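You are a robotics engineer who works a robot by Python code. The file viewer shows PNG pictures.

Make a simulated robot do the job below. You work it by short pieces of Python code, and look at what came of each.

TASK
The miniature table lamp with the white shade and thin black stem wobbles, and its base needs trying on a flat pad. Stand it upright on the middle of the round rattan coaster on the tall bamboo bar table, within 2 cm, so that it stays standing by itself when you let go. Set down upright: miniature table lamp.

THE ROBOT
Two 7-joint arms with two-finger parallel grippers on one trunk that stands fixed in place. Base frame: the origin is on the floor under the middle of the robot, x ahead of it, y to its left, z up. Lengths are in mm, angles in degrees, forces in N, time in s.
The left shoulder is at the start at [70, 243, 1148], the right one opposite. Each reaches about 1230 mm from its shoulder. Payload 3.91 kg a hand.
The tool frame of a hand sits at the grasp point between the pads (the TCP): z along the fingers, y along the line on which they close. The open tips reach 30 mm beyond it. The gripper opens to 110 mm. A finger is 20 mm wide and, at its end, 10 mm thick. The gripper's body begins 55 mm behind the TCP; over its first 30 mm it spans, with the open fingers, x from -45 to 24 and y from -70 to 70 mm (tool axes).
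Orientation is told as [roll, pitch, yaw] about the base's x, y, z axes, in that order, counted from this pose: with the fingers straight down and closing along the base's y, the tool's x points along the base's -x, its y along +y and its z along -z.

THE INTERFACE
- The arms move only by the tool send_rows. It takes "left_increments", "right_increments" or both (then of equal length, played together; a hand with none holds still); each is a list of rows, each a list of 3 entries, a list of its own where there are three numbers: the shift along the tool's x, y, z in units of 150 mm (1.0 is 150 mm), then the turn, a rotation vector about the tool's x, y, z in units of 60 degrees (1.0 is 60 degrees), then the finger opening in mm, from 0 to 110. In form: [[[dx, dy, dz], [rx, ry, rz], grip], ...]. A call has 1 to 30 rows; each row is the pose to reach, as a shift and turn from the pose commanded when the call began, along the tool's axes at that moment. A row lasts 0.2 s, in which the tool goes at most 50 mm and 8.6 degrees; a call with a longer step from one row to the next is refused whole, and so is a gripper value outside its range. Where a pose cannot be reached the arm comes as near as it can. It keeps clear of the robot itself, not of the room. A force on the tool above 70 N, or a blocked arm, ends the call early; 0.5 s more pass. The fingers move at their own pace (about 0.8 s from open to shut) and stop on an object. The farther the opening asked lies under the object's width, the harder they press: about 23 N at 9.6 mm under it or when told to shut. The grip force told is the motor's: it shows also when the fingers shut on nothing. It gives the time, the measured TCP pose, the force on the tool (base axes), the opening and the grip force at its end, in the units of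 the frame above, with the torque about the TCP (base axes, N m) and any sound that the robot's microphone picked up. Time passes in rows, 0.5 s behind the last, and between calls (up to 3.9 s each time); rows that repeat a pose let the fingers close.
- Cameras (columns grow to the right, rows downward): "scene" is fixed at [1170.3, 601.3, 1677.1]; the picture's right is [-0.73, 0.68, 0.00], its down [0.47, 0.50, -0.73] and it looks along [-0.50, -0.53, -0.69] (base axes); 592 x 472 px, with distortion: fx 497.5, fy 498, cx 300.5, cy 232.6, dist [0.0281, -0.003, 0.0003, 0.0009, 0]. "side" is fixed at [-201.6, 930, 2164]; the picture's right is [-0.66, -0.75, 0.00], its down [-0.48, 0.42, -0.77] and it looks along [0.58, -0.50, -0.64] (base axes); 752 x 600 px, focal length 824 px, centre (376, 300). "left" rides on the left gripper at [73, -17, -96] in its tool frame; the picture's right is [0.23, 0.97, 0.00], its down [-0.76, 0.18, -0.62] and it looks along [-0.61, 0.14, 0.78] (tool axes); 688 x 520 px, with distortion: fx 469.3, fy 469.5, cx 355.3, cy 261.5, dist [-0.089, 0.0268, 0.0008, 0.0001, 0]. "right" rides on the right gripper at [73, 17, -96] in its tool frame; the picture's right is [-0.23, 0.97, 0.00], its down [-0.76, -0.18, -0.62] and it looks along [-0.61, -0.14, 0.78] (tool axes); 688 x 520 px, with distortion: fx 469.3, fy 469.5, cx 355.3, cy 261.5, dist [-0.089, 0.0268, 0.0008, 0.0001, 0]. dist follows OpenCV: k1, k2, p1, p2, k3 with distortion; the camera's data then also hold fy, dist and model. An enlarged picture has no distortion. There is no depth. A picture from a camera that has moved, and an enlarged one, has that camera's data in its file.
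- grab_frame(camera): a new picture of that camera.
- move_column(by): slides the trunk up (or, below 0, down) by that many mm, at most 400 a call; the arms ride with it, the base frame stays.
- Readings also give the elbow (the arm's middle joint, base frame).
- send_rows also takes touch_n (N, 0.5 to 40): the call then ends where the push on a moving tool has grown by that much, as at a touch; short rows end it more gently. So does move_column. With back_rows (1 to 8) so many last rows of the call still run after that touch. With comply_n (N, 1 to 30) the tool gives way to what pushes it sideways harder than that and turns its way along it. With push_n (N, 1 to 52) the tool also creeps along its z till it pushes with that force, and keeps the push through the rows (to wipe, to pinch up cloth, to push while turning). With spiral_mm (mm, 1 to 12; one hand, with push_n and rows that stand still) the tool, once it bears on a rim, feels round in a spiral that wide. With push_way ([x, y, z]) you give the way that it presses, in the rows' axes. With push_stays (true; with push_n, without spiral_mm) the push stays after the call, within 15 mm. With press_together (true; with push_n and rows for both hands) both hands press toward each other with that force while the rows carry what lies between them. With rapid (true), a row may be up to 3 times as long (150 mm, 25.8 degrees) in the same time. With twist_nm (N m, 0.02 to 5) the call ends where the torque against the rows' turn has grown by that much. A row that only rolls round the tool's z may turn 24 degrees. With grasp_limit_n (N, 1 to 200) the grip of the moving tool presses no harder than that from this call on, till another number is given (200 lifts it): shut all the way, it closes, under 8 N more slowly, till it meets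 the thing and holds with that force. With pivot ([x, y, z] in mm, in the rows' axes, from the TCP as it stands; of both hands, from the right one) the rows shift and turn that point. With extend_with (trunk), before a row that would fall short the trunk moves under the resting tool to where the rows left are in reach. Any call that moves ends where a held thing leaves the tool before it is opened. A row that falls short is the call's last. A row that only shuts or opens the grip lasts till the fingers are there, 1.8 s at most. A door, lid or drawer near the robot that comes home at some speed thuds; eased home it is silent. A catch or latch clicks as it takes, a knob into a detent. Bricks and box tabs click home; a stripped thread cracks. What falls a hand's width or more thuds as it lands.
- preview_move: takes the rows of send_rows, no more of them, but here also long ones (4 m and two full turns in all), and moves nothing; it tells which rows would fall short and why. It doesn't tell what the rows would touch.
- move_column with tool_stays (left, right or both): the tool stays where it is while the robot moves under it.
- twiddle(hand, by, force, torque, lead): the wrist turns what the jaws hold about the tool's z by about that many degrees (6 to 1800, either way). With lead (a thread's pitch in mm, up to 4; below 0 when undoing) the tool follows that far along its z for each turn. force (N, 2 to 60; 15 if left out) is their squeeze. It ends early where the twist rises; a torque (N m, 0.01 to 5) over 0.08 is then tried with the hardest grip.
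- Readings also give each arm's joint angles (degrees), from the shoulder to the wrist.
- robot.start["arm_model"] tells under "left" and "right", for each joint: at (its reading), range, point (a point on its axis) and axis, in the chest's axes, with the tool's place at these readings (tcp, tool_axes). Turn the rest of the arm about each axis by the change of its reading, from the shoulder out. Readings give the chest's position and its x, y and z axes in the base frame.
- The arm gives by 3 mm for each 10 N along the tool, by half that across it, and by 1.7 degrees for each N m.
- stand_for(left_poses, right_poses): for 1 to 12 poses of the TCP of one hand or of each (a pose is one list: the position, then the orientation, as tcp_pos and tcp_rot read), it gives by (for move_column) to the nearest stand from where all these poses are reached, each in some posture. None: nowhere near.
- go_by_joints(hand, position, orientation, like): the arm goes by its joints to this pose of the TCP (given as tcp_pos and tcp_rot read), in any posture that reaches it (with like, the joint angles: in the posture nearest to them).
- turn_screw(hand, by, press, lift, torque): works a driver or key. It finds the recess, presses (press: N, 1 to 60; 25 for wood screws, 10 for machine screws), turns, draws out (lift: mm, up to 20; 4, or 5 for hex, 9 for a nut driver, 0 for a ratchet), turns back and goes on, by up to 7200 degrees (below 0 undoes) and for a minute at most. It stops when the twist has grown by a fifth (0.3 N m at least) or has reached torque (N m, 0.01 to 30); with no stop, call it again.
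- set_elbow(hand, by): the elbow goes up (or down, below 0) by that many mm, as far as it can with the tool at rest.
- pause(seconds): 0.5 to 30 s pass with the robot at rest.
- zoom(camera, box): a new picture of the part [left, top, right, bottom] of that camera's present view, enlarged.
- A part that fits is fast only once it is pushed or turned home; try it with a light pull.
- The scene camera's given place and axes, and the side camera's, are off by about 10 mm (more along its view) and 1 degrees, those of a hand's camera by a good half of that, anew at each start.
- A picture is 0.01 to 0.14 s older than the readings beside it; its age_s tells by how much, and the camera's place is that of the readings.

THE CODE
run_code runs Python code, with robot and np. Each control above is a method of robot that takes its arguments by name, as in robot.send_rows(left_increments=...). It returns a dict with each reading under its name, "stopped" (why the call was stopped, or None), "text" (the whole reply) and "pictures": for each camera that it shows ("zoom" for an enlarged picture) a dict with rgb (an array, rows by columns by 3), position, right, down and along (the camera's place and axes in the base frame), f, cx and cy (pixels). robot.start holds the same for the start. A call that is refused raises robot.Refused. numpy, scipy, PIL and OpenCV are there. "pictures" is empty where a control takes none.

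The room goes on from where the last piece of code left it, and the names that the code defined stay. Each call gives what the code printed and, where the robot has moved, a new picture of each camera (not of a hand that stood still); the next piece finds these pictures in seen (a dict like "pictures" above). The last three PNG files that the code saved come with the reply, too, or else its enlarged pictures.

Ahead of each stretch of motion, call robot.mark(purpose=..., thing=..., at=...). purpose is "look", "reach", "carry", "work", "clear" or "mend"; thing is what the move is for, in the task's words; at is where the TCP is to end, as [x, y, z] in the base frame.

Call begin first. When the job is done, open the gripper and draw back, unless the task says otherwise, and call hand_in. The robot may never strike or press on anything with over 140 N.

Request:
begin()

```text
The code runs in /workdir/runs/start0.
clock: 0.0
left_tcp_pos: [586.1, 258.1, 1312.5]
left_tcp_rot: [-0.1, 0.0, 0.2]
left_wrist_force: [0.2, -0.2, -0.8]
left_wrist_torque: [0.02, -0.01, -0.03]
left_gripper_width: 110.0
left_grip_force: 0.0
left_joint angles: [-17.4, 135.2, 41.9, 115.2, 135.1, -84.9, 47.1]
left_elbow: [216.4, 604.7, 1522.4]
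right_tcp_pos: [514.1, -177.1, 1252.7]
right_tcp_rot: [0.0, 0.1, 0.1]
right_wrist_force: [1.0, -1.0, -0.1]
right_wrist_torque: [0.0, 0.0, -0.04]
right_gripper_width: 109.7
right_grip_force: 0.1
right_joint angles: [99.5, 48.2, -60.8, 127.2, -61.4, 113.8, -93.2]
right_elbow: [447.0, -622.3, 1230.6]
trunk travel left (down, up): [-593.0, 347.0]
chest position: [8.2, -0.8, 1147.2]
chest axes: [[1.0, 0.0, -0.0074], [0.0, 1.0, -0.0002], [0.0074, 0.0002, 1.0]]
at 0 s; pictures: scene, right, left, side
```

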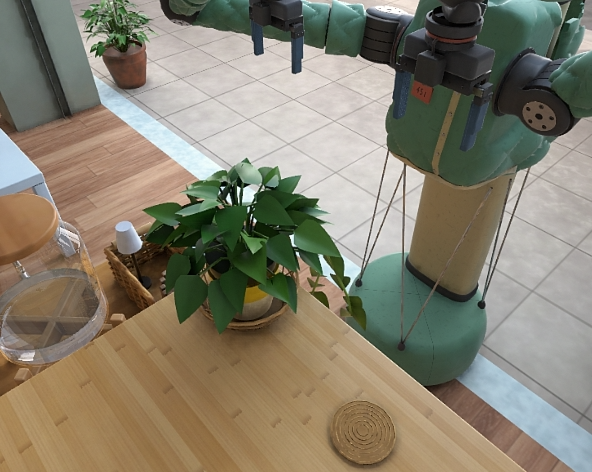

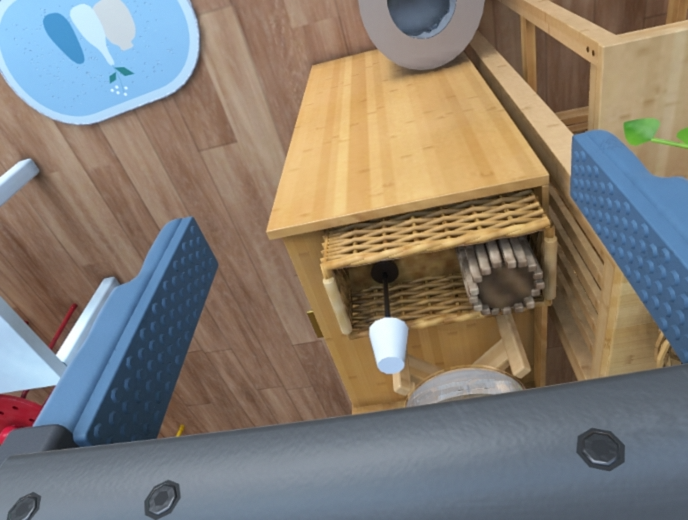

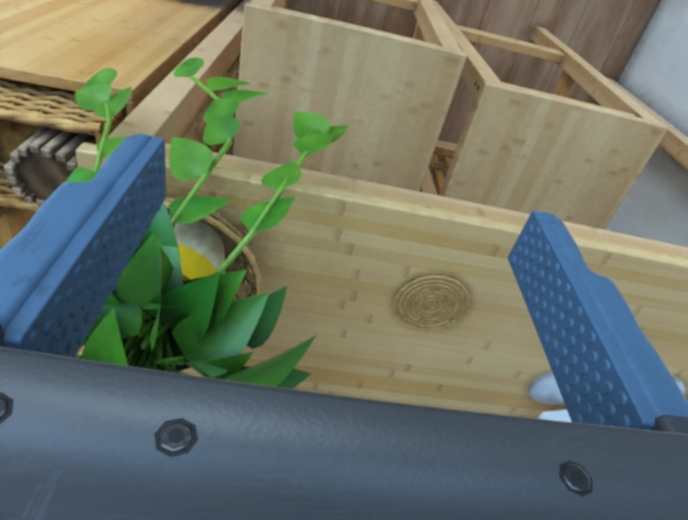

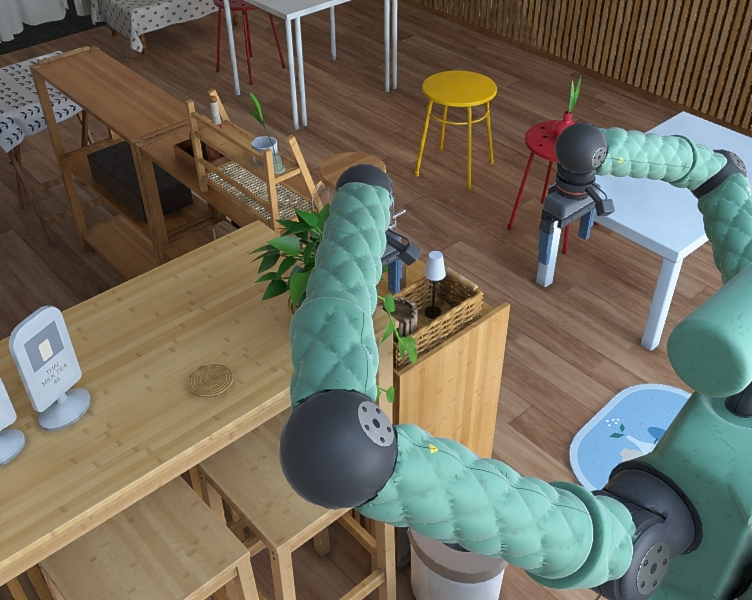

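```python
from PIL import Image
import json
print(robot.start.keys())
for k,v in robot.start['pictures'].items():
    print(k,{a:b for a,b in v.items() if a!='rgb'})
print(robot.start['arm_model'])
Z={}
def zm(name,cam,box):
    r=robot.zoom(camera=cam,box=box)
    p=r['pictures']['zoom']; Z[name]=p
    Image.fromarray(p['rgb']).save(name+'.png')
    print(name,p['rgb'].shape,{a:b for a,b in p.items() if a!='rgb'})
    return p
zm('sc_lamp','scene',[85,205,195,315])
zm('sd_lamp','side',[380,235,500,355])
zm('r_lamp','right',[310,220,470,380])
```

```text
dict_keys(['stopped', 'text', 'clock', 'left_tcp_pos', 'left_tcp_rot', 'left_wrist_force', 'left_wrist_torque', 'left_gripper_width', 'left_grip_force', 'left_joint angles', 'left_elbow', 'right_tcp_pos', 'right_tcp_rot', 'right_wrist_force', 'right_wrist_torque', 'right_gripper_width', 'right_grip_force', 'right_joint angles', 'right_elbow', 'trunk travel left (down, up)', 'chest position', 'chest axes', 'pictures', 'arm_model'])
scene {'position': array([1170.3,  601.3, 1677.1]), 'right': array([-0.731 ,  0.6824,  0.    ]), 'down': array([ 0.4684,  0.5018, -0.7272]), 'along': array([-0.4962, -0.5316, -0.6865]), 'f': 497.5, 'cx': 300.5, 'cy': 232.6, 'fy': 498.0, 'dist': array([ 0.0281, -0.003 ,  0.0003,  0.0009,  0.    ]), 'model': 'radial', 'age_s': 0.106}
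right {'position': array([ 440.5, -160. , 1348.9]), 'right': array([ 0.2282,  0.9736, -0.0013]), 'down': array([ 0.7619, -0.1778,  0.6228]), 'along': array([ 0.6061, -0.1431, -0.7825]), 'f': 469.3, 'cx': 355.3, 'cy': 261.5, 'fy': 469.5, 'dist': array([-0.089 ,  0.0268,  0.0008,  0.0001,  0.    ]), 'model': 'radial', 'age_s': 0.109}
left {'position': array([ 514.2,  241.9, 1407.2]), 'right': array([-2.269e-01,  9.739e-01, -2.000e-04]), 'down': array([0.7622, 0.1777, 0.6224]), 'along': array([ 0.6062,  0.1411, -0.7827]), 'f': 469.3, 'cx': 355.3, 'cy': 261.5, 'fy': 469.5, 'dist': array([-0.089 ,  0.0268,  0.0008,  0.0001,  0.    ]), 'model': 'radial', 'age_s': 0.088}
side {'position': array([-201.6,  930. , 2164. ]), 'right': array([-0.6582, -0.7529,  0.    ]), 'down': array([-0.4845,  0.4236, -0.7654]), 'along': array([ 0.5762, -0.5038, -0.6436]), 'f': 824.2, 'cx': 376.0, 'cy': 300.0, 'age_s': 0.106}
{'left': {'at': [-17.36, 135.2, 41.86, 115.2, 135.11, -84.89, 47.05], 'range': [[-66.0, 170.0], [-23.0, 147.0], [-147.0, 147.0], [2.0, 144.0], [-164.0, 164.0], [-115.0, 115.0], [-172.0, 172.0]], 'point': [[61.5, 155.7, 1.2], [61.5, 242.3, 1.2], [95.0, 356.6, 111.4], [204.8, 605.7, 377.1], [333.9, 505.5, 391.0], [564.9, 258.2, 364.4], [565.7, 258.2, 309.4]], 'axis': [[0.0, -1.0, -0.0002], [0.9567, 0.0001, -0.2912], [-0.2067, -0.7045, -0.679], [0.4856, 0.5286, -0.6963], [-0.6805, 0.7285, 0.0785], [-0.7313, -0.682, -0.0103], [-0.0149, 0.0008, 0.9999]], 'slides': [False, False, False, False, False, False, False], 'tcp': [567.7, 258.1, 174.4], 'tool_axes': [[-0.9999, -0.0009, -0.0149], [-0.0009, 1.0, -0.0008], [0.0149, -0.0008, -0.9999]]}, 'right': {'at': [99.53, 48.17, -60.75, 127.18, -61.37, 113.76, -93.22], 'range': [[-66.0, 170.0], [-23.0, 147.0], [-147.0, 147.0], [2.0, 144.0],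 [-164.0, 164.0], [-115.0, 115.0], [-172.0, 172.0]], 'point': [[61.5, -156.1, 1.2], [61.5, -242.7, 1.1], [168.0, -363.6, 19.8], [437.3, -624.1, 85.5], [476.6, -487.1, 166.7], [492.2, -176.9, 303.6], [493.0, -176.9, 248.6]], 'axis': [[0.0, -1.0, -0.0002], [0.1729, 0.0002, -0.9849], [0.6568, -0.7452, 0.1152], [-0.5095, -0.326, 0.7963], [0.046, 0.9138, 0.4035], [-0.9983, 0.0564, -0.0139], [0.0139, -0.0001, -0.9999]], 'slides': [False, False, False, False, False, False, False], 'tcp': [494.8, -176.9, 113.7], 'tool_axes': [[-0.9999, 0.0002, -0.0139], [0.0002, 1.0, -0.0001], [0.0139, -0.0001, -0.9999]]}}
sc_lamp (476, 592, 3) {'position': array([1170.3,  601.3, 1677.1]), 'right': array([-0.731 ,  0.6824,  0.    ]), 'down': array([ 0.4684,  0.5018, -0.7272]), 'along': array([-0.4962, -0.5316, -0.6865]), 'f': 2158.1, 'cx': 990.1, 'cy': 119.6, 'age_s': 0.106}
sd_lamp (600, 752, 3) {'position': array([-201.6,  930. , 2164. ]), 'right': array([-0.6582, -0.7529,  0.    ]), 'down': array([-0.4845,  0.4236, -0.7654]), 'along': array([ 0.5762, -0.5038, -0.6436]), 'f': 4121.2, 'cx': 56.0, 'cy': 325.0, 'age_s': 0.106}
r_lamp (516, 688, 3) {'position': array([ 440.5, -160. , 1348.9]), 'right': array([ 0.2282,  0.9736, -0.0013]), 'down': array([ 0.7619, -0.1778,  0.6228]), 'along': array([ 0.6061, -0.1431, -0.7825]), 'f': 1500.4, 'cx': 231.5, 'cy': 133.4, 'age_s': 0.109}
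at 0 s; pictures: sc_lamp.png, sd_lamp.png, r_lamp.png
```

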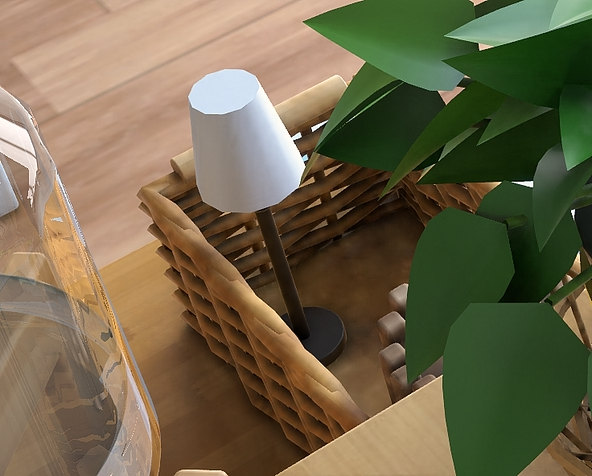

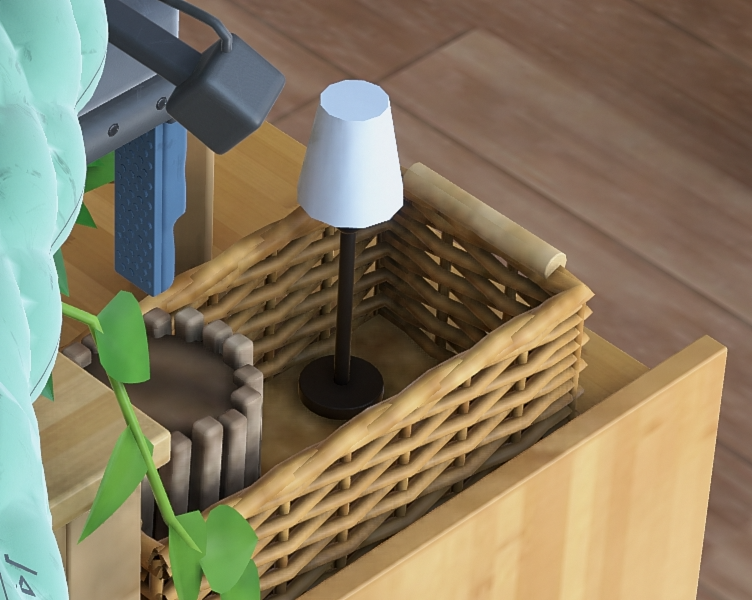

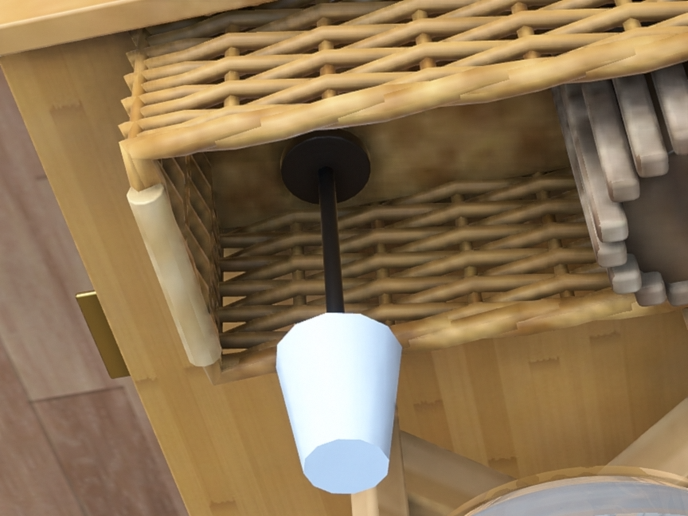

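```python
import cv2
np.set_printoptions(precision=1,suppress=True)
def ray(p,u,v):
    if 'dist' in p:
        K=np.array([[p['f'],0,p['cx']],[0,p['fy'],p['cy']],[0,0,1]])
        x,y=cv2.undistortPoints(np.array([[[u,v]]],float),K,np.array(p['dist']))[0,0]
    else:
        x=(u-p['cx'])/p['f'];y=(v-p['cy'])/p['f']
    d=np.array(p['along'])+x*np.array(p['right'])+y*np.array(p['down'])
    return np.array(p['position'],float),d/np.linalg.norm(d)
def tri(*obs):
    A=np.zeros((3,3));b=np.zeros(3);rs=[ray(*o) for o in obs]
    for o,d in rs:
        M=np.eye(3)-np.outer(d,d);A+=M;b+=M@o
    X=np.linalg.solve(A,b)
    return X,[round(float(np.linalg.norm(np.cross(X-o,d))),1) for o,d in rs]
def proj(p,X):
    X=np.atleast_2d(np.array(X,float))-p['position']
    c=np.stack([X@p['right'],X@p['down'],X@p['along']],1)
    K=np.array([[p['f'],0,p['cx']],[0,p.get('fy',p['f']),p['cy']],[0,0,1]])
    return cv2.projectPoints(c,np.zeros(3),np.zeros(3),K,np.array(p.get('dist',np.zeros(5))))[0][:,0]
def onz(p,u,v,z):
    o,d=ray(p,u,v);return o+d*(z-o[2])/d[2]
print('top',tri((Z['sc_lamp'],223,91),(Z['sd_lamp'],354,100),(Z['r_lamp'],345,466)))
print('stem foot',tri((Z['sc_lamp'],302,335),(Z['sd_lamp'],342,381),(Z['r_lamp'],326,171)))
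for a,b in [('sc_lamp','sd_lamp'),('sc_lamp','r_lamp'),('sd_lamp','r_lamp')]:
    T={'sc_lamp':(223,91),'sd_lamp':(354,100),'r_lamp':(345,466)};F={'sc_lamp':(302,335),'sd_lamp':(342,381),'r_lamp':(326,171)}
    print(a,b,tri((Z[a],*T[a]),(Z[b],*T[b])),tri((Z[a],*F[a]),(Z[b],*F[b])))
zm('sc_co','scene',[310,385,420,472])
zm('sd_co','side',[160,335,260,425])
zm('l_co','left',[372,250,492,350])
```

```text
top (array([ 911.3, -227.5,  961.9]), [3.2, 5.6, 4.0])
stem foot (array([ 911.3, -228. ,  780.3]), [3.8, 7.6, 4.9])
sc_lamp sd_lamp (array([ 911.3, -234.4,  955.5]), [2.2, 2.2]) (array([ 911.8, -237.1,  771.8]), [3.4, 3.4])
sc_lamp r_lamp (array([ 914.4, -224.5,  962.4]), [1.0, 1.0]) (array([ 914.7, -224.1,  780.6]), [0.3, 0.3])
sd_lamp r_lamp (array([ 899.8, -222.8,  972.7]), [2.0, 2.0]) (array([ 897. , -221.7,  797.1]), [2.8, 2.8])
sc_co (476, 592, 3) {'position': array([1170.3,  601.3, 1677.1]), 'right': array([-0.7,  0.7,  0. ]), 'down': array([ 0.5,  0.5, -0.7]), 'along': array([-0.5, -0.5, -0.7]), 'f': 2689.0, 'cx': -50.7, 'cy': -813.6, 'age_s': 0.106}
sd_co (600, 752, 3) {'position': array([-201.6,  930. , 2164. ]), 'right': array([-0.7, -0.8,  0. ]), 'down': array([-0.5,  0.4, -0.8]), 'along': array([ 0.6, -0.5, -0.6]), 'f': 5495.0, 'cx': 1482.7, 'cy': -233.3, 'age_s': 0.106}
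l_co (516, 688, 3) {'position': array([ 514.2,  241.9, 1407.2]), 'right': array([-0.2,  1. , -0. ]), 'down': array([0.8, 0.2, 0.6]), 'along': array([ 0.6,  0.1, -0.8]), 'f': 2398.4, 'cx': -51.9, 'cy': 59.3, 'age_s': 0.088}
at 0 s; pictures: sc_co.png, sd_co.png, l_co.png
```

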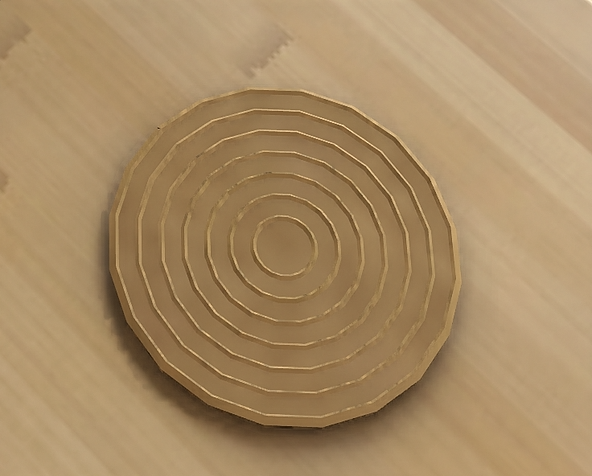

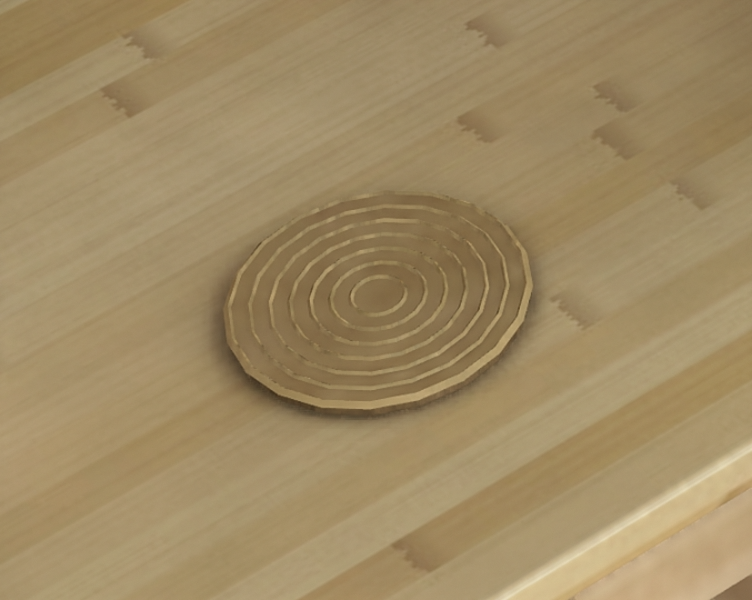

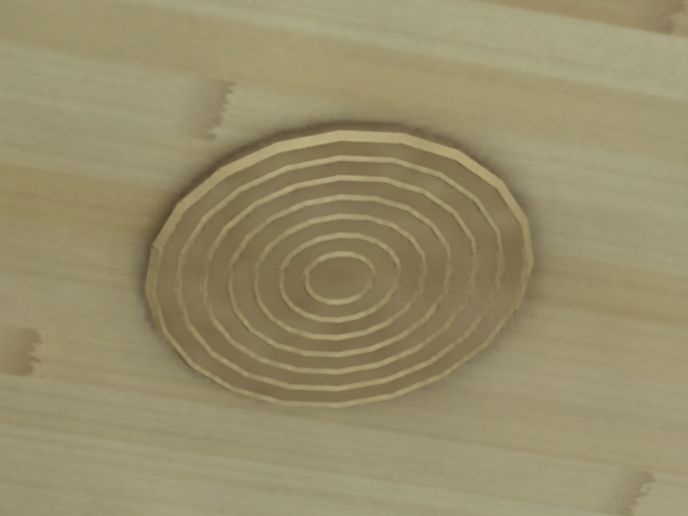

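```python
np.set_printoptions(precision=3,suppress=True)
C={'sc_co':(284,245),'sd_co':(378,295),'l_co':(339,278)}
print(tri(*[(Z[k],*C[k]) for k in C]))
import itertools
for a,b in itertools.combinations(C,2): print(a,b,tri((Z[a],*C[a]),(Z[b],*C[b])))
S0=robot.start['pictures']
def zm(name,cam,box,save=True):
    r=robot.zoom(camera=cam,box=box)
    p=r['pictures']['zoom']; Z[name]=p
    if save: Image.fromarray(p['rgb']).save(name+'.png')
    return p
zm('sc_a','scene',[0,130,380,430])
zm('sd_a','side',[230,120,540,420])
zm('r_a','right',[250,140,620,430])
```

```text
(array([883.392, 422.748, 988.209]), [2.5, 3.6, 1.6])
sc_co sd_co (array([883.985, 421.706, 987.355]), [2.9, 2.9])
sc_co l_co (array([884.306, 424.73 , 986.683]), [0.3, 0.3])
sd_co l_co (array([877.682, 421.683, 994.356]), [0.2, 0.2])
at 0 s; pictures: sc_a.png, sd_a.png, r_a.png
```

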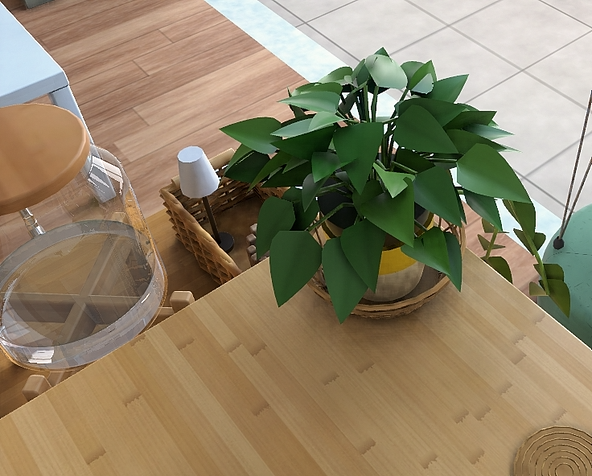

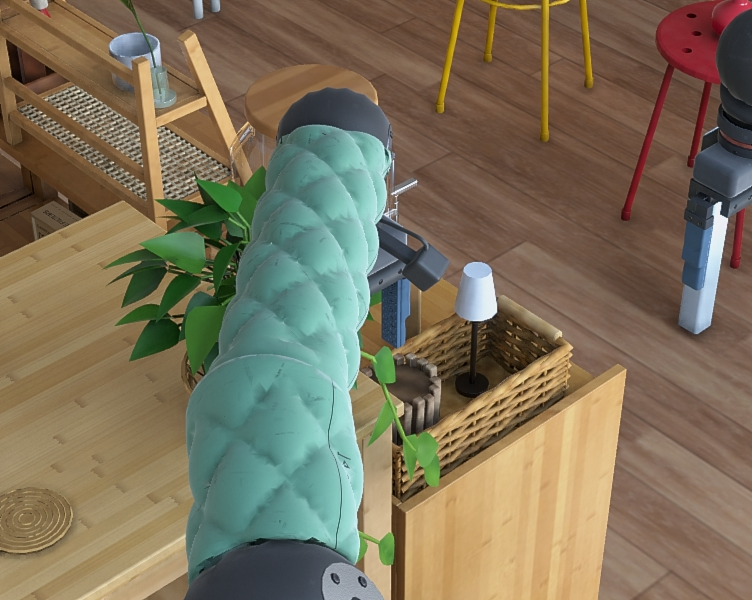

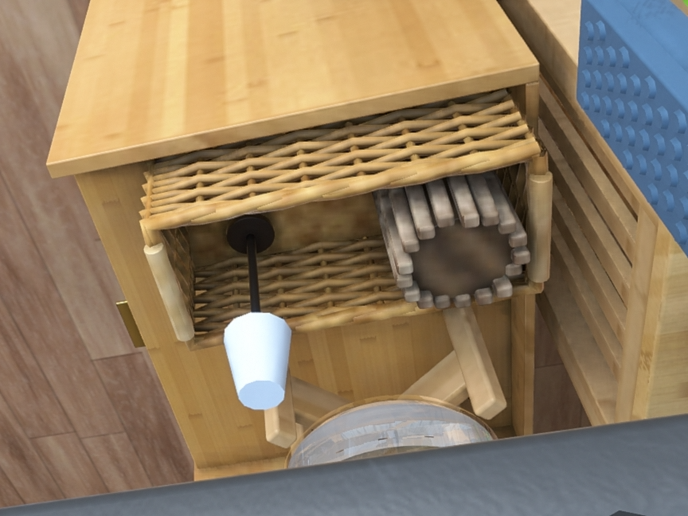

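```python
np.set_printoptions(precision=1,suppress=True)
print('basket near-right corner',tri((Z['sd_lamp'],585,290),(Z['r_lamp'],127,148)))
print('handle near end',tri((Z['sd_lamp'],556,260),(Z['r_lamp'],145,195),(Z['sc_lamp'],340,85)))
print('handle far end',tri((Z['sd_lamp'],412,172),(Z['r_lamp'],205,362),(Z['sc_lamp'],178,163)))
print('basket far-right corner',tri((Z['r_lamp'],214,380),(Z['sc_lamp'],142,190)))
print('panel corner near',tri((Z['sd_a'],626,369),(Z['r_a'],47,163)))
print('panel corner far',tri((Z['sd_a'],618,364),(Z['r_a'],52,177)))
print('panel left corner near',tri((Z['sd_a'],404,510),(Z['r_a'],539,63)))
print('table corner',tri((Z['sd_lamp'],170,433),(S0['left'],77,149)))
def draw(p,name,curves):
    im=np.ascontiguousarray(p['rgb'].copy())
    for c in curves:
        q=proj(p,c)
        cv2.polylines(im,[np.round(q*16).astype(np.int32)],False,(255,0,0),1,cv2.LINE_AA,4)
    Image.fromarray(im).save(name+'.png')
def circ(c,r): 
    t=np.linspace(0,2*np.pi,40);return np.array(c)+r*np.stack([np.cos(t),np.sin(t),0*t],1)
for k,uv in {'sc_lamp':(223,91),'sd_lamp':(354,100),'r_lamp':(345,466)}.items():
    T=onz(Z[k],*uv,962); print(k,T)
    draw(Z[k],'o_'+k,[circ(T,16.5),circ(T-[0,0,58],26),circ(T-[0,0,182],21.5),circ(T-[0,0,190],21.5)])
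```

```text
basket near-right corner (array([ 799.5, -288.2,  880. ]), [1.5, 1.5])
handle near end (array([ 829.9, -292.4,  873.3]), [6.7, 3.6, 4.3])
handle far end (array([ 926.9, -289.7,  877.6]), [5.5, 4.4, 2.7])
basket far-right corner (array([ 950.9, -288.2,  871.7]), [0.8, 0.8])
panel corner near (array([ 766. , -361.7,  823.4]), [1.7, 1.7])
panel corner far (array([ 780.4, -362.9,  822. ]), [1.9, 1.9])
panel left corner near (array([765.6,  15.1, 822.3]), [0.6, 0.6])
table corner (array([765.2,  17.6, 986. ]), [1.4, 1.4])
sc_lamp [ 914.  -223.6  962. ]
sd_lamp [ 907.  -231.2  962. ]
r_lamp [ 916.1 -225.3  962. ]
at 0 s; pictures: o_sc_lamp.png, o_sd_lamp.png, o_r_lamp.png
```

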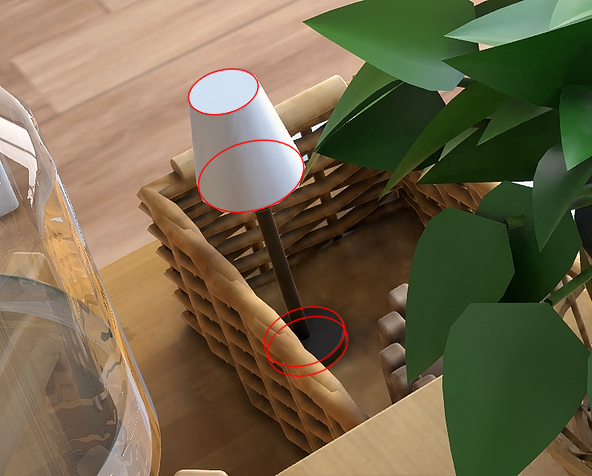

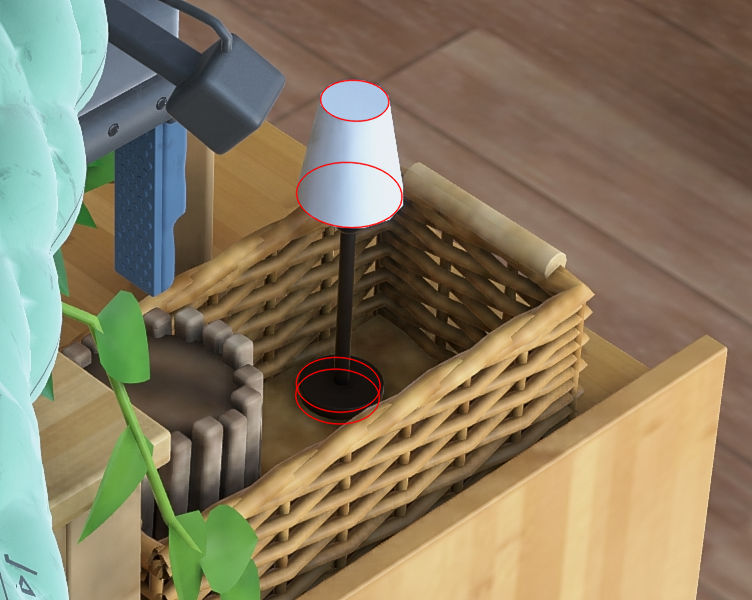

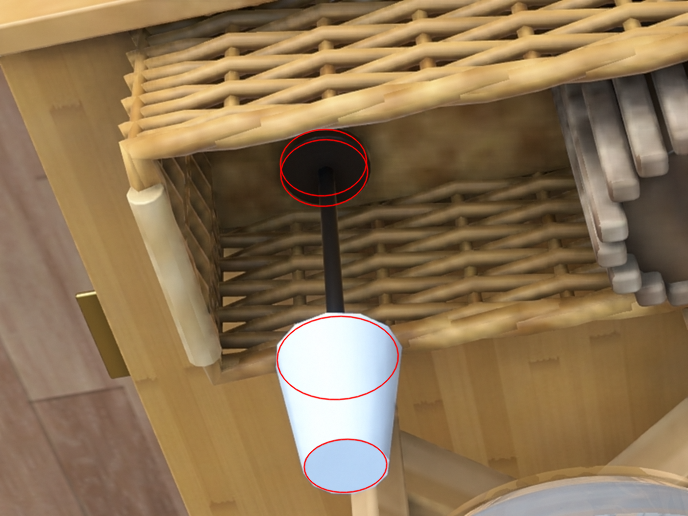

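```python
zm('sc_p','scene',[130,145,380,345])
zm('sd_p','side',[235,185,435,420])
zm('l_p','left',[0,40,380,400])
```

```text
at 0 s; pictures: sc_p.png, sd_p.png, l_p.png
```

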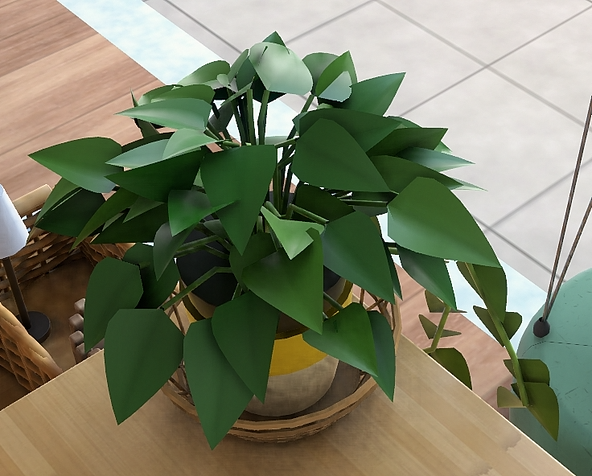

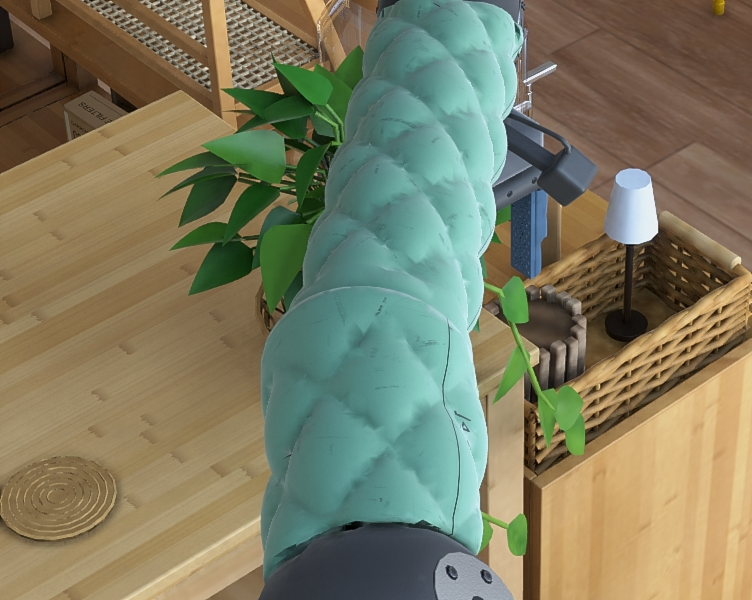

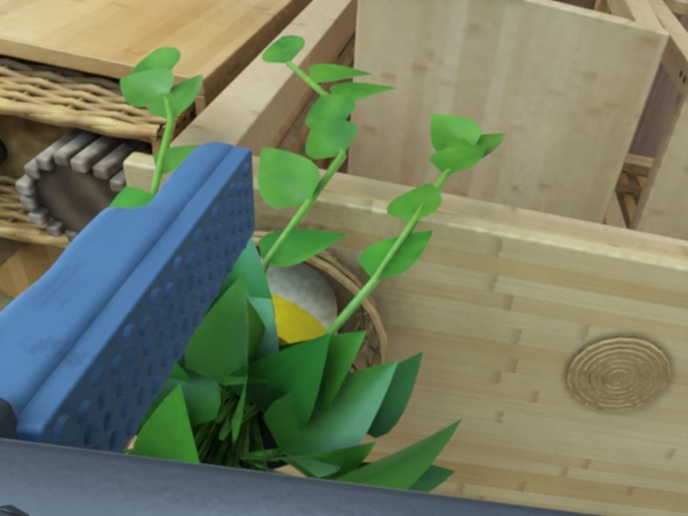

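```python
sc,sd,lp=Z['sc_p'],Z['sd_p'],Z['l_p']
print('big leaf tip',tri((sc,499,265),(lp,461,420),(sd,270,315)))
print('leaf tip front',tri((sc,212,450),(sd,189,295)))
print('leaf tip front2',tri((sc,264,403),(sd,170,249)))
print('leaf tip front3',tri((sc,117,425),(sd,178,227)))
print('leaf tip 4',tri((sc,242,254),(sd,201,145)))
print('leaf tip 5',tri((sc,28,155),(sd,360,45)))
print('leaf tip 6',tri((sc,105,177),(sd,271,63)))
print('leaf tip 7',tri((sc,474,163),(lp,331,333)),tri((sc,447,128),(lp,331,333)),tri((sc,474,163),(lp,397,362)),tri((sc,487,191),(lp,422,352)))
print('leaf tip 8',tri((sc,405,72),(lp,241,277)),tri((sc,349,51),(lp,180,384)),tri((sc,275,31),(lp,180,384)))
print('tendril end',tri((sc,527,405),(lp,452,160)), tri((sd,565,425),(lp,160,80)), tri((sd,510,528),(lp,288,62)))
print('tendril r',tri((sd,572,420),(lp,150,85),(S0['right'],645,132)))
for z in (1000,1020,1040): print('saucer',z,onz(sc,275,335,z))
print('dispenser lid',tri((Z['sd_a'],312,103),(Z['sc_a'],15,152)))
for z in (1200,1230,1260,1290): print(z,onz(sc,275,31,z),onz(sc,28,155,z-50))
for name,P in {'L':dict(left_poses=[[905,-221,922,0,-35,-25],[874,421,1138,0,-35,10],[820,80,1420,0,-35,-8]]),'R':dict(right_poses=[[905,-225,922,0,-35,0],[874,418,1138,0,-35,35]])}.items():
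    print(name,robot.stand_for(**P)['text'])
```

```text
big leaf tip (array([ 785.5,  273.9, 1156.7]), [0.8, 1.6, 1.3])
leaf tip front (array([ 961.9,  218.5, 1050.8]), [18.4, 18.4])
leaf tip front2 (array([ 942.7,  248.5, 1120. ]), [11.0, 11.0])
leaf tip front3 (array([1005.5,  193.6, 1088.1]), [21.8, 21.8])
leaf tip 4 (array([ 928.3,  221.4, 1215.4]), [8.8, 8.8])
leaf tip 5 (array([ 963.9,   43. , 1203.7]), [0.4, 0.4])
leaf tip 6 (array([ 957. ,  134.1, 1235.1]), [5.7, 5.7])
leaf tip 7 (array([ 733.1,  199.7, 1161.5]), [1.7, 1.7]) (array([ 732.1,  188.9, 1173.7]), [12.4, 12.4]) (array([ 742.9,  223.5, 1173.4]), [11.0, 11.0]) (array([ 744.4,  236.2, 1159.9]), [9.6, 9.6])
leaf tip 8 (array([ 714.1,  138.4, 1174.5]), [21.7, 21.7]) (array([ 756.3,  123.1, 1205.6]), [18.3, 18.3]) (array([ 781.2,   99.9, 1202.8]), [39.6, 39.6])
tendril end (array([724.8, 250.6, 945.9]), [9.6, 9.6]) (array([724.8,  22.6, 929.8]), [1.8, 1.8]) (array([714.1,  95.5, 862.4]), [0.6, 0.6])
tendril r (array([680.2,  49.9, 980.4]), [8.3, 24.8, 30.9])
saucer 1000 [ 845.5  112.2 1000. ]
saucer 1020 [ 855.1  126.6 1020. ]
saucer 1040 [ 864.7  141.1 1040. ]
dispenser lid (array([1106.7, -141.6, 1140.6]), [0.2, 0.2])
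1200 [ 767.5   37.9 1200. ] [ 940.4  -21.  1150. ]
1230 [ 792.8   73.4 1230. ] [ 953.4   14.4 1180. ]
1260 [ 818.1  108.8 1260. ] [ 966.5   49.8 1210. ]
1290 [ 843.5  144.2 1290. ] [ 979.6   85.3 1240. ]
L by: 0.0
R by: 0.0
at 0 s; pictures: scene, side
```

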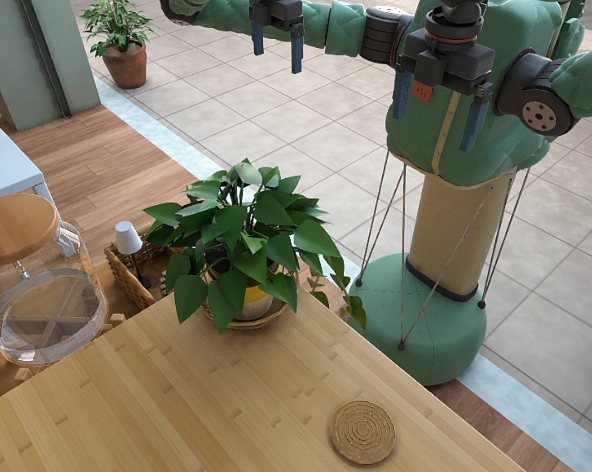

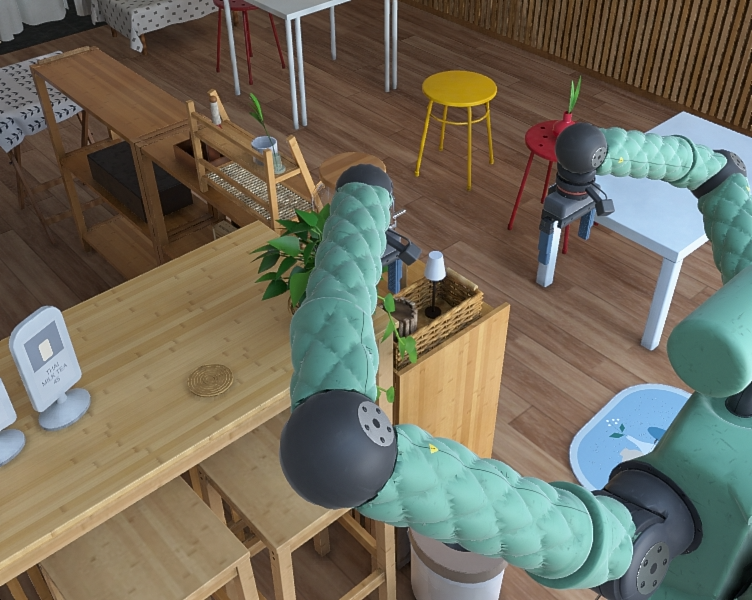

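```python
from scipy.spatial.transform import Rotation as Ro, Slerp
from scipy.interpolate import CubicSpline, BSpline
R0=np.diag([-1.,1,-1])
def Rm(rpy): return Ro.from_euler('xyz',rpy,degrees=True).as_matrix()@R0
cmd={h:(np.array(robot.start[h+'_tcp_pos'],float),Rm(robot.start[h+'_tcp_rot'])) for h in('left','right')}
def mkrows(h,poses,base=None):
    p0,R=base or cmd[h];out=[]
    for p,rpy,g in poses:
        out.append([(R.T@(np.array(p)-p0)/150).tolist(),(Ro.from_matrix(R.T@Rm(rpy)).as_rotvec(degrees=True)/60).tolist(),float(g)])
    return out
def bez(P,n,ease=0.25):
    P=np.array(P,float);k=min(3,len(P)-1)
    kn=np.r_[[0]*k,np.linspace(0,1,len(P)-k+1),[1]*k]
    c=BSpline(kn,P,k)(np.linspace(0,1,1000))
    L=np.r_[0,np.cumsum(np.linalg.norm(np.diff(c,axis=0),axis=1))]
    t=(np.arange(n*20)+.5)/(n*20)
    e0,e1=(ease,ease) if np.isscalar(ease) else ease
    v=np.sin(np.pi/2*np.clip(t/e0,0,1))*np.sin(np.pi/2*np.clip((1-t)/e1,0,1))
    s=(np.cumsum(v)/v.sum())[19::20]
    return np.stack([np.interp(s*L[-1],L,c[:,i]) for i in range(3)],1),s
TH=35
Rg=Rm([0,-TH,0]); RIM_T=np.array([2,0,18.])
rim=np.array([914,-225,903.])
G=rim-Rg@RIM_T; PRE=G-95*Rg[:,2]
print(G,PRE)
Rp=Rm([0,-TH,36]); PL=np.array([883,423,988+131.])-Rp@RIM_T; print(PL)
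LP=np.array([396,428,1230.])
r=robot.preview_move(right_increments=mkrows('right',[(PRE,[0,-TH,0],80),(G,[0,-TH,0],80),(G+[-15,0,160],[0,-TH,0],80),([760,-120,1330],[0,-TH,10],80),([680,120,1410],[0,-TH,22],80),([780,380,1330],[0,-TH,34],80),(PL+[0,0,40],[0,-TH,36],80),(PL,[0,-TH,36],80)]),
 left_increments=mkrows('left',[(LP,[0,0,0],110)]*8))
print(r['text']); print(r.keys())
```

```text
[ 905.3 -225.   918.9] [ 850.8 -225.   996.7]
[ 876.   417.9 1134.9]
every row is in reach
dict_keys(['stopped', 'text', 'every row is in reach', 'pictures'])
at 0 s; pictures: scene, side
```

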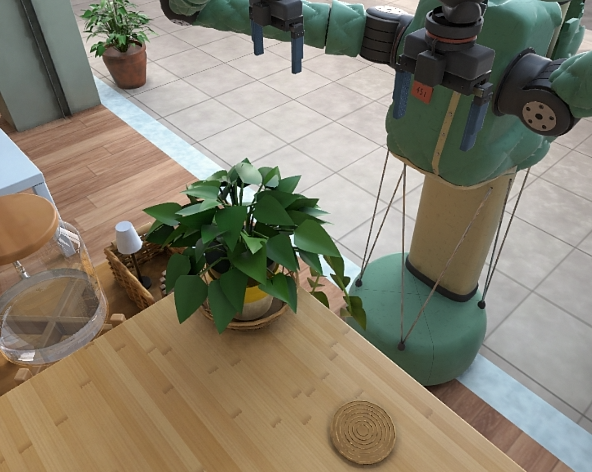

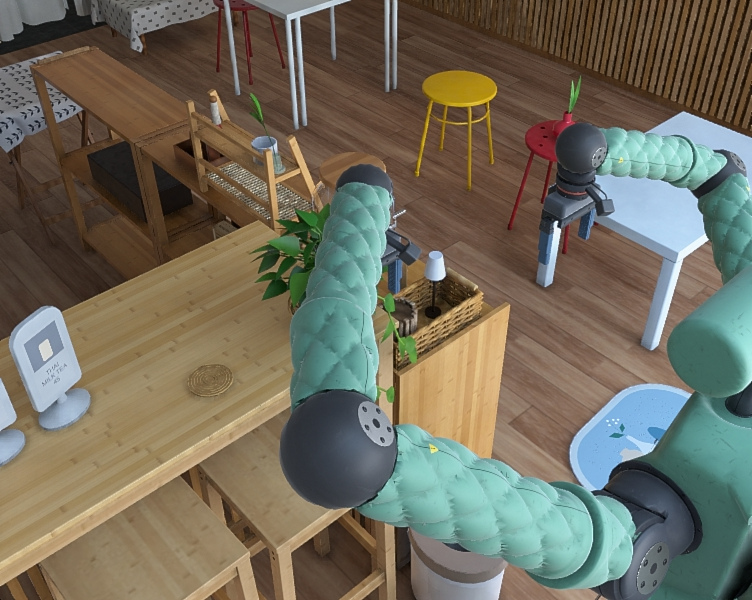

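```python
def send(**kw):
    a={}
    for h in('left','right'):
        if h in kw: a[h]=kw.pop(h)
    r=robot.send_rows(**{h+'_increments':mkrows(h,a[h]) for h in a},**kw)
    for h in a:
        if r['stopped']: cmd[h]=(np.array(r[h+'_tcp_pos'],float),Rm(r[h+'_tcp_rot']))
        else: cmd[h]=(np.array(a[h][-1][0],float),Rm(a[h][-1][1]))
    print(r['text']);return r
n=14
p0=cmd['right'][0]
c,s=bez([p0,p0+[130,-30,-60],PRE-90*Rg[:,2],PRE],n)
rp=[(c[i],[0,-TH*s[i],0],110-30*s[i]) for i in range(n)]
c2,s2=bez([cmd['left'][0],LP],n)
lpz=[(c2[i],[0,0,0],110) for i in range(n)]
print(np.linalg.norm(np.diff(np.vstack([p0,c]),axis=0),axis=1))
pv=robot.preview_move(right_increments=mkrows('right',rp),left_increments=mkrows('left',lpz))['text'];print(pv)
if 'every row' in pv:
    robot.mark(purpose='reach',thing='miniature table lamp',at=G.tolist())
    r1=send(right=rp,left=lpz)
```

```text
[ 8.3 23.2 33.5 37.3 37.5 37.5 37.5 37.5 37.5 37.5 37.3 33.5 23.2  8.3]
every row is in reach
clock: 4.2
left_tcp_pos: [397.2, 429.0, 1233.5]
left_tcp_rot: [-0.1, 0.0, 0.2]
left_wrist_force: [-0.9, 0.1, 0.0]
left_wrist_torque: [-0.01, -0.02, -0.02]
left_gripper_width: 110.0
left_grip_force: 0.0
left_joint angles: [10.6, 97.2, 28.4, 135.4, 124.4, -110.3, 53.0]
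left_elbow: [86.9, 777.1, 1232.6]
right_tcp_pos: [848.2, -225.4, 997.9]
right_tcp_rot: [0.1, -35.0, 0.1]
right_wrist_force: [0.5, -0.5, -0.7]
right_wrist_torque: [0.05, 0.01, 0.0]
right_gripper_width: 79.1
right_grip_force: 0.1
right_joint angles: [91.9, 50.5, -90.4, 109.4, -119.7, 73.0, -116.5]
right_elbow: [439.9, -634.2, 1152.4]
left joints allow a turn about the tool's z of: [220.0, -150.0]
right joints allow a turn about the tool's z of: [330.0, -60.0]
trunk travel left (down, up): [-593.0, 347.0]
chest position: [8.2, 0.5, 1139.3]
chest axes: [[1.0, 0.0, -0.0067], [0.0, 1.0, -0.0013], [0.0067, 0.0013, 1.0]]
at 4 s; pictures: scene, right, left, side
```

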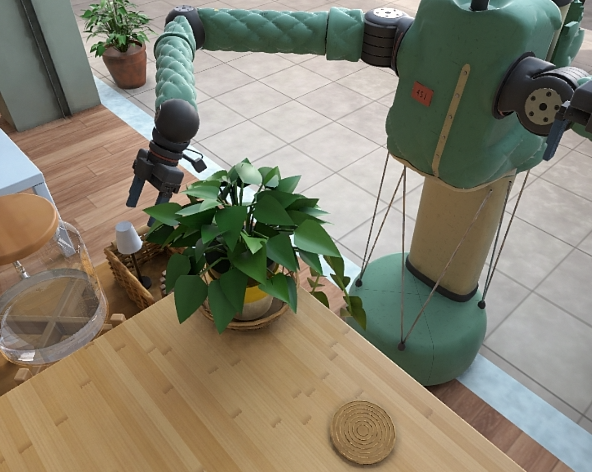

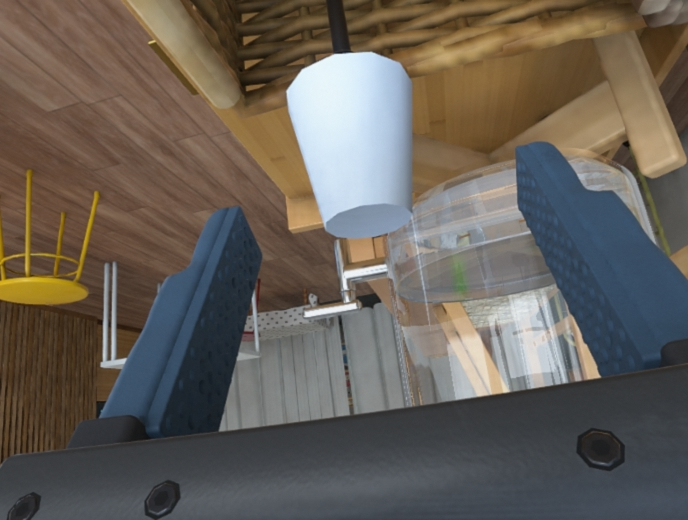

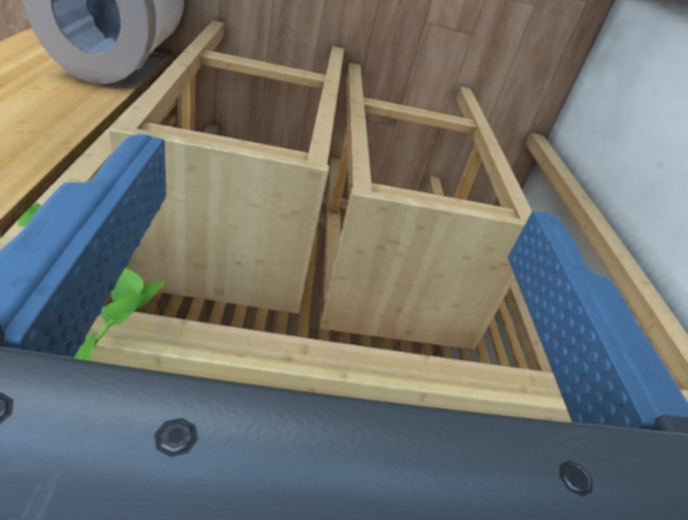

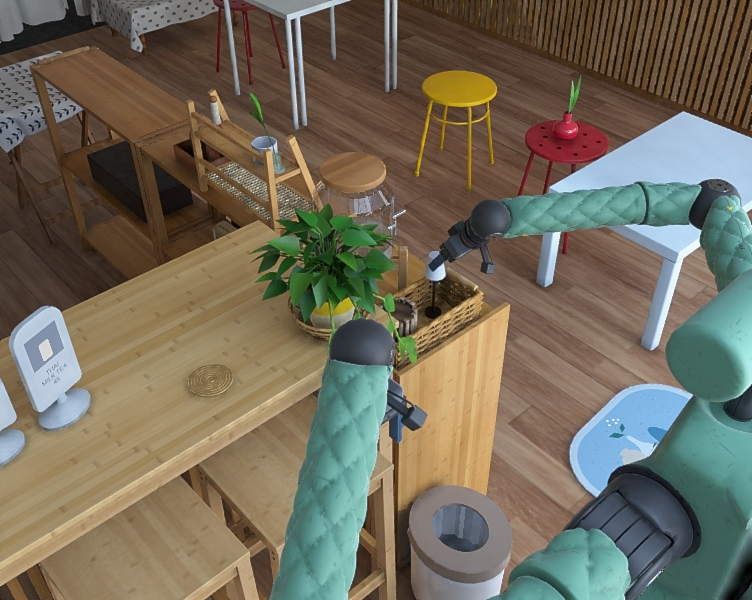

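```python
S1=dict(seen)
pr=S1['right']
print(tri((pr,369,220),(Z['r_lamp'],345,466)),tri((pr,369,220),(Z['sc_lamp'],223,91)))
tcp=np.array(r1['right_tcp_pos']);Rt=Rm(r1['right_tcp_rot']);w=r1['right_gripper_width']/2
def pads(tcp,Rt,w): return [np.array([[10,y,-40],[10,y,30],[-10,y,30],[-10,y,-40]])@Rt.T+tcp for y in(-w,w)]
def lampc(T): 
    T=np.array(T,float);return [circ(T,16.8),circ(T-[0,0,59],26.5),circ(T-[0,0,182],21.8),circ(T-[0,0,190],21.8),np.array([T,T-[0,0,182]])]
p=zm('r1','right',[170,0,600,325],False)
draw(p,'o1',pads(tcp,Rt,w)+lampc([914,-225,962]))
p=zm('sc1','scene',[85,160,215,300],False)
draw(p,'o2',pads(tcp,Rt,w)+lampc([914,-225,962]))
p=zm('sd1','side',[390,220,510,330],False)
draw(p,'o3',pads(tcp,Rt,w)+lampc([914,-225,962]))
```

```text
(array([ 916.8, -227.2,  961.4]), [1.7, 1.7]) (array([ 913.7, -227.3,  961.3]), [1.9, 1.9])
at 4 s; pictures: o1.png, o2.png, o3.png
```

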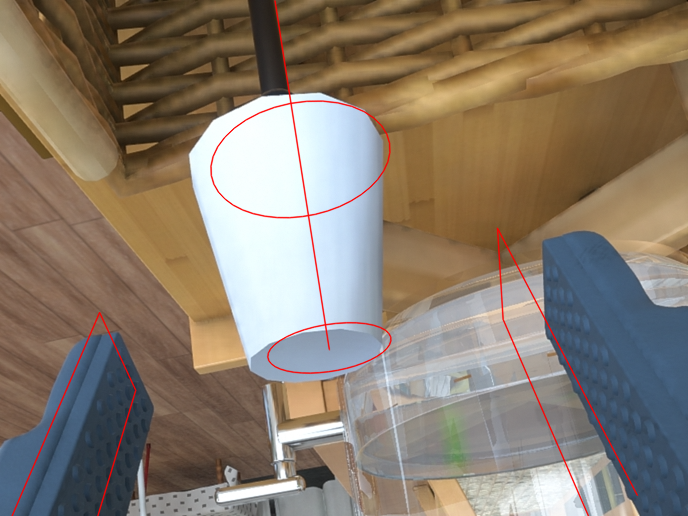

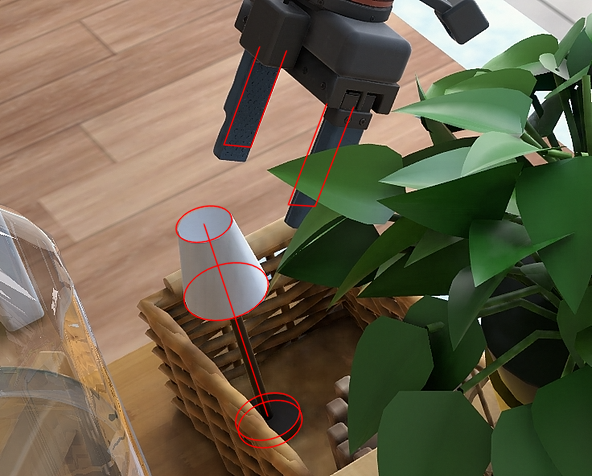

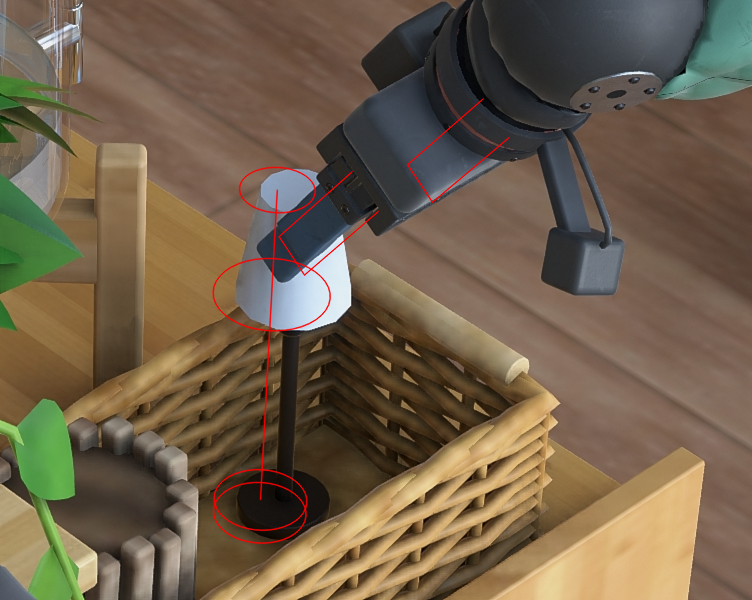

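```python
def crop(p,box,k):
    l,t,r_,b=box
    return cv2.resize(p['rgb'][t:b,l:r_],None,fx=k,fy=k,interpolation=cv2.INTER_CUBIC)
a=crop(S0['scene'],[240,20,320,90],6);b=crop(S0['scene'],[380,90,490,160],6);c=crop(S0['side'],[520,210,600,280],6)
Image.fromarray(np.hstack([a,b])).save('c1.png')
zm('sd_lf','side',[360,380,440,455])
zm('sc_lf','scene',[510,95,592,175])
for h,rr in(('left',r1),):
    for k in('sd_lf','sc_lf'):
        print(k,[proj(Z[k],q[1:3]) for q in pads(np.array(rr[h+'_tcp_pos']),Rm(rr[h+'_tcp_rot']),55)])
for h,o in(('right',(240,20,0)),('left',(380,90,480))):
    print(h,[(proj(S0['scene'],q[1:3])-o[:2]+.5)*6+[o[2],0] for q in pads(np.array(robot.start[h+'_tcp_pos']),Rm(robot.start[h+'_tcp_rot']),55)])
```

```text
sd_lf [array([[349.2, 501. ],
       [277.9, 439.5]]), array([[-103.6,  816.4],
       [-173.9,  749. ]])]
sc_lf [array([[299.4, 330.2],
       [264.7, 358.3]]), array([[700.7, 505.6],
       [668.5, 538.1]])]
right [array([[140.7, 174.3],
       [ 98. , 190.4]]), array([[347.2, 273. ],
       [304. , 291.1]])]
left [array([[632. , 121.4],
       [583. , 148.8]]), array([[997.8, 290.9],
       [949.7, 322.9]])]
at 4 s; pictures: c1.png, sd_lf.png, sc_lf.png
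```

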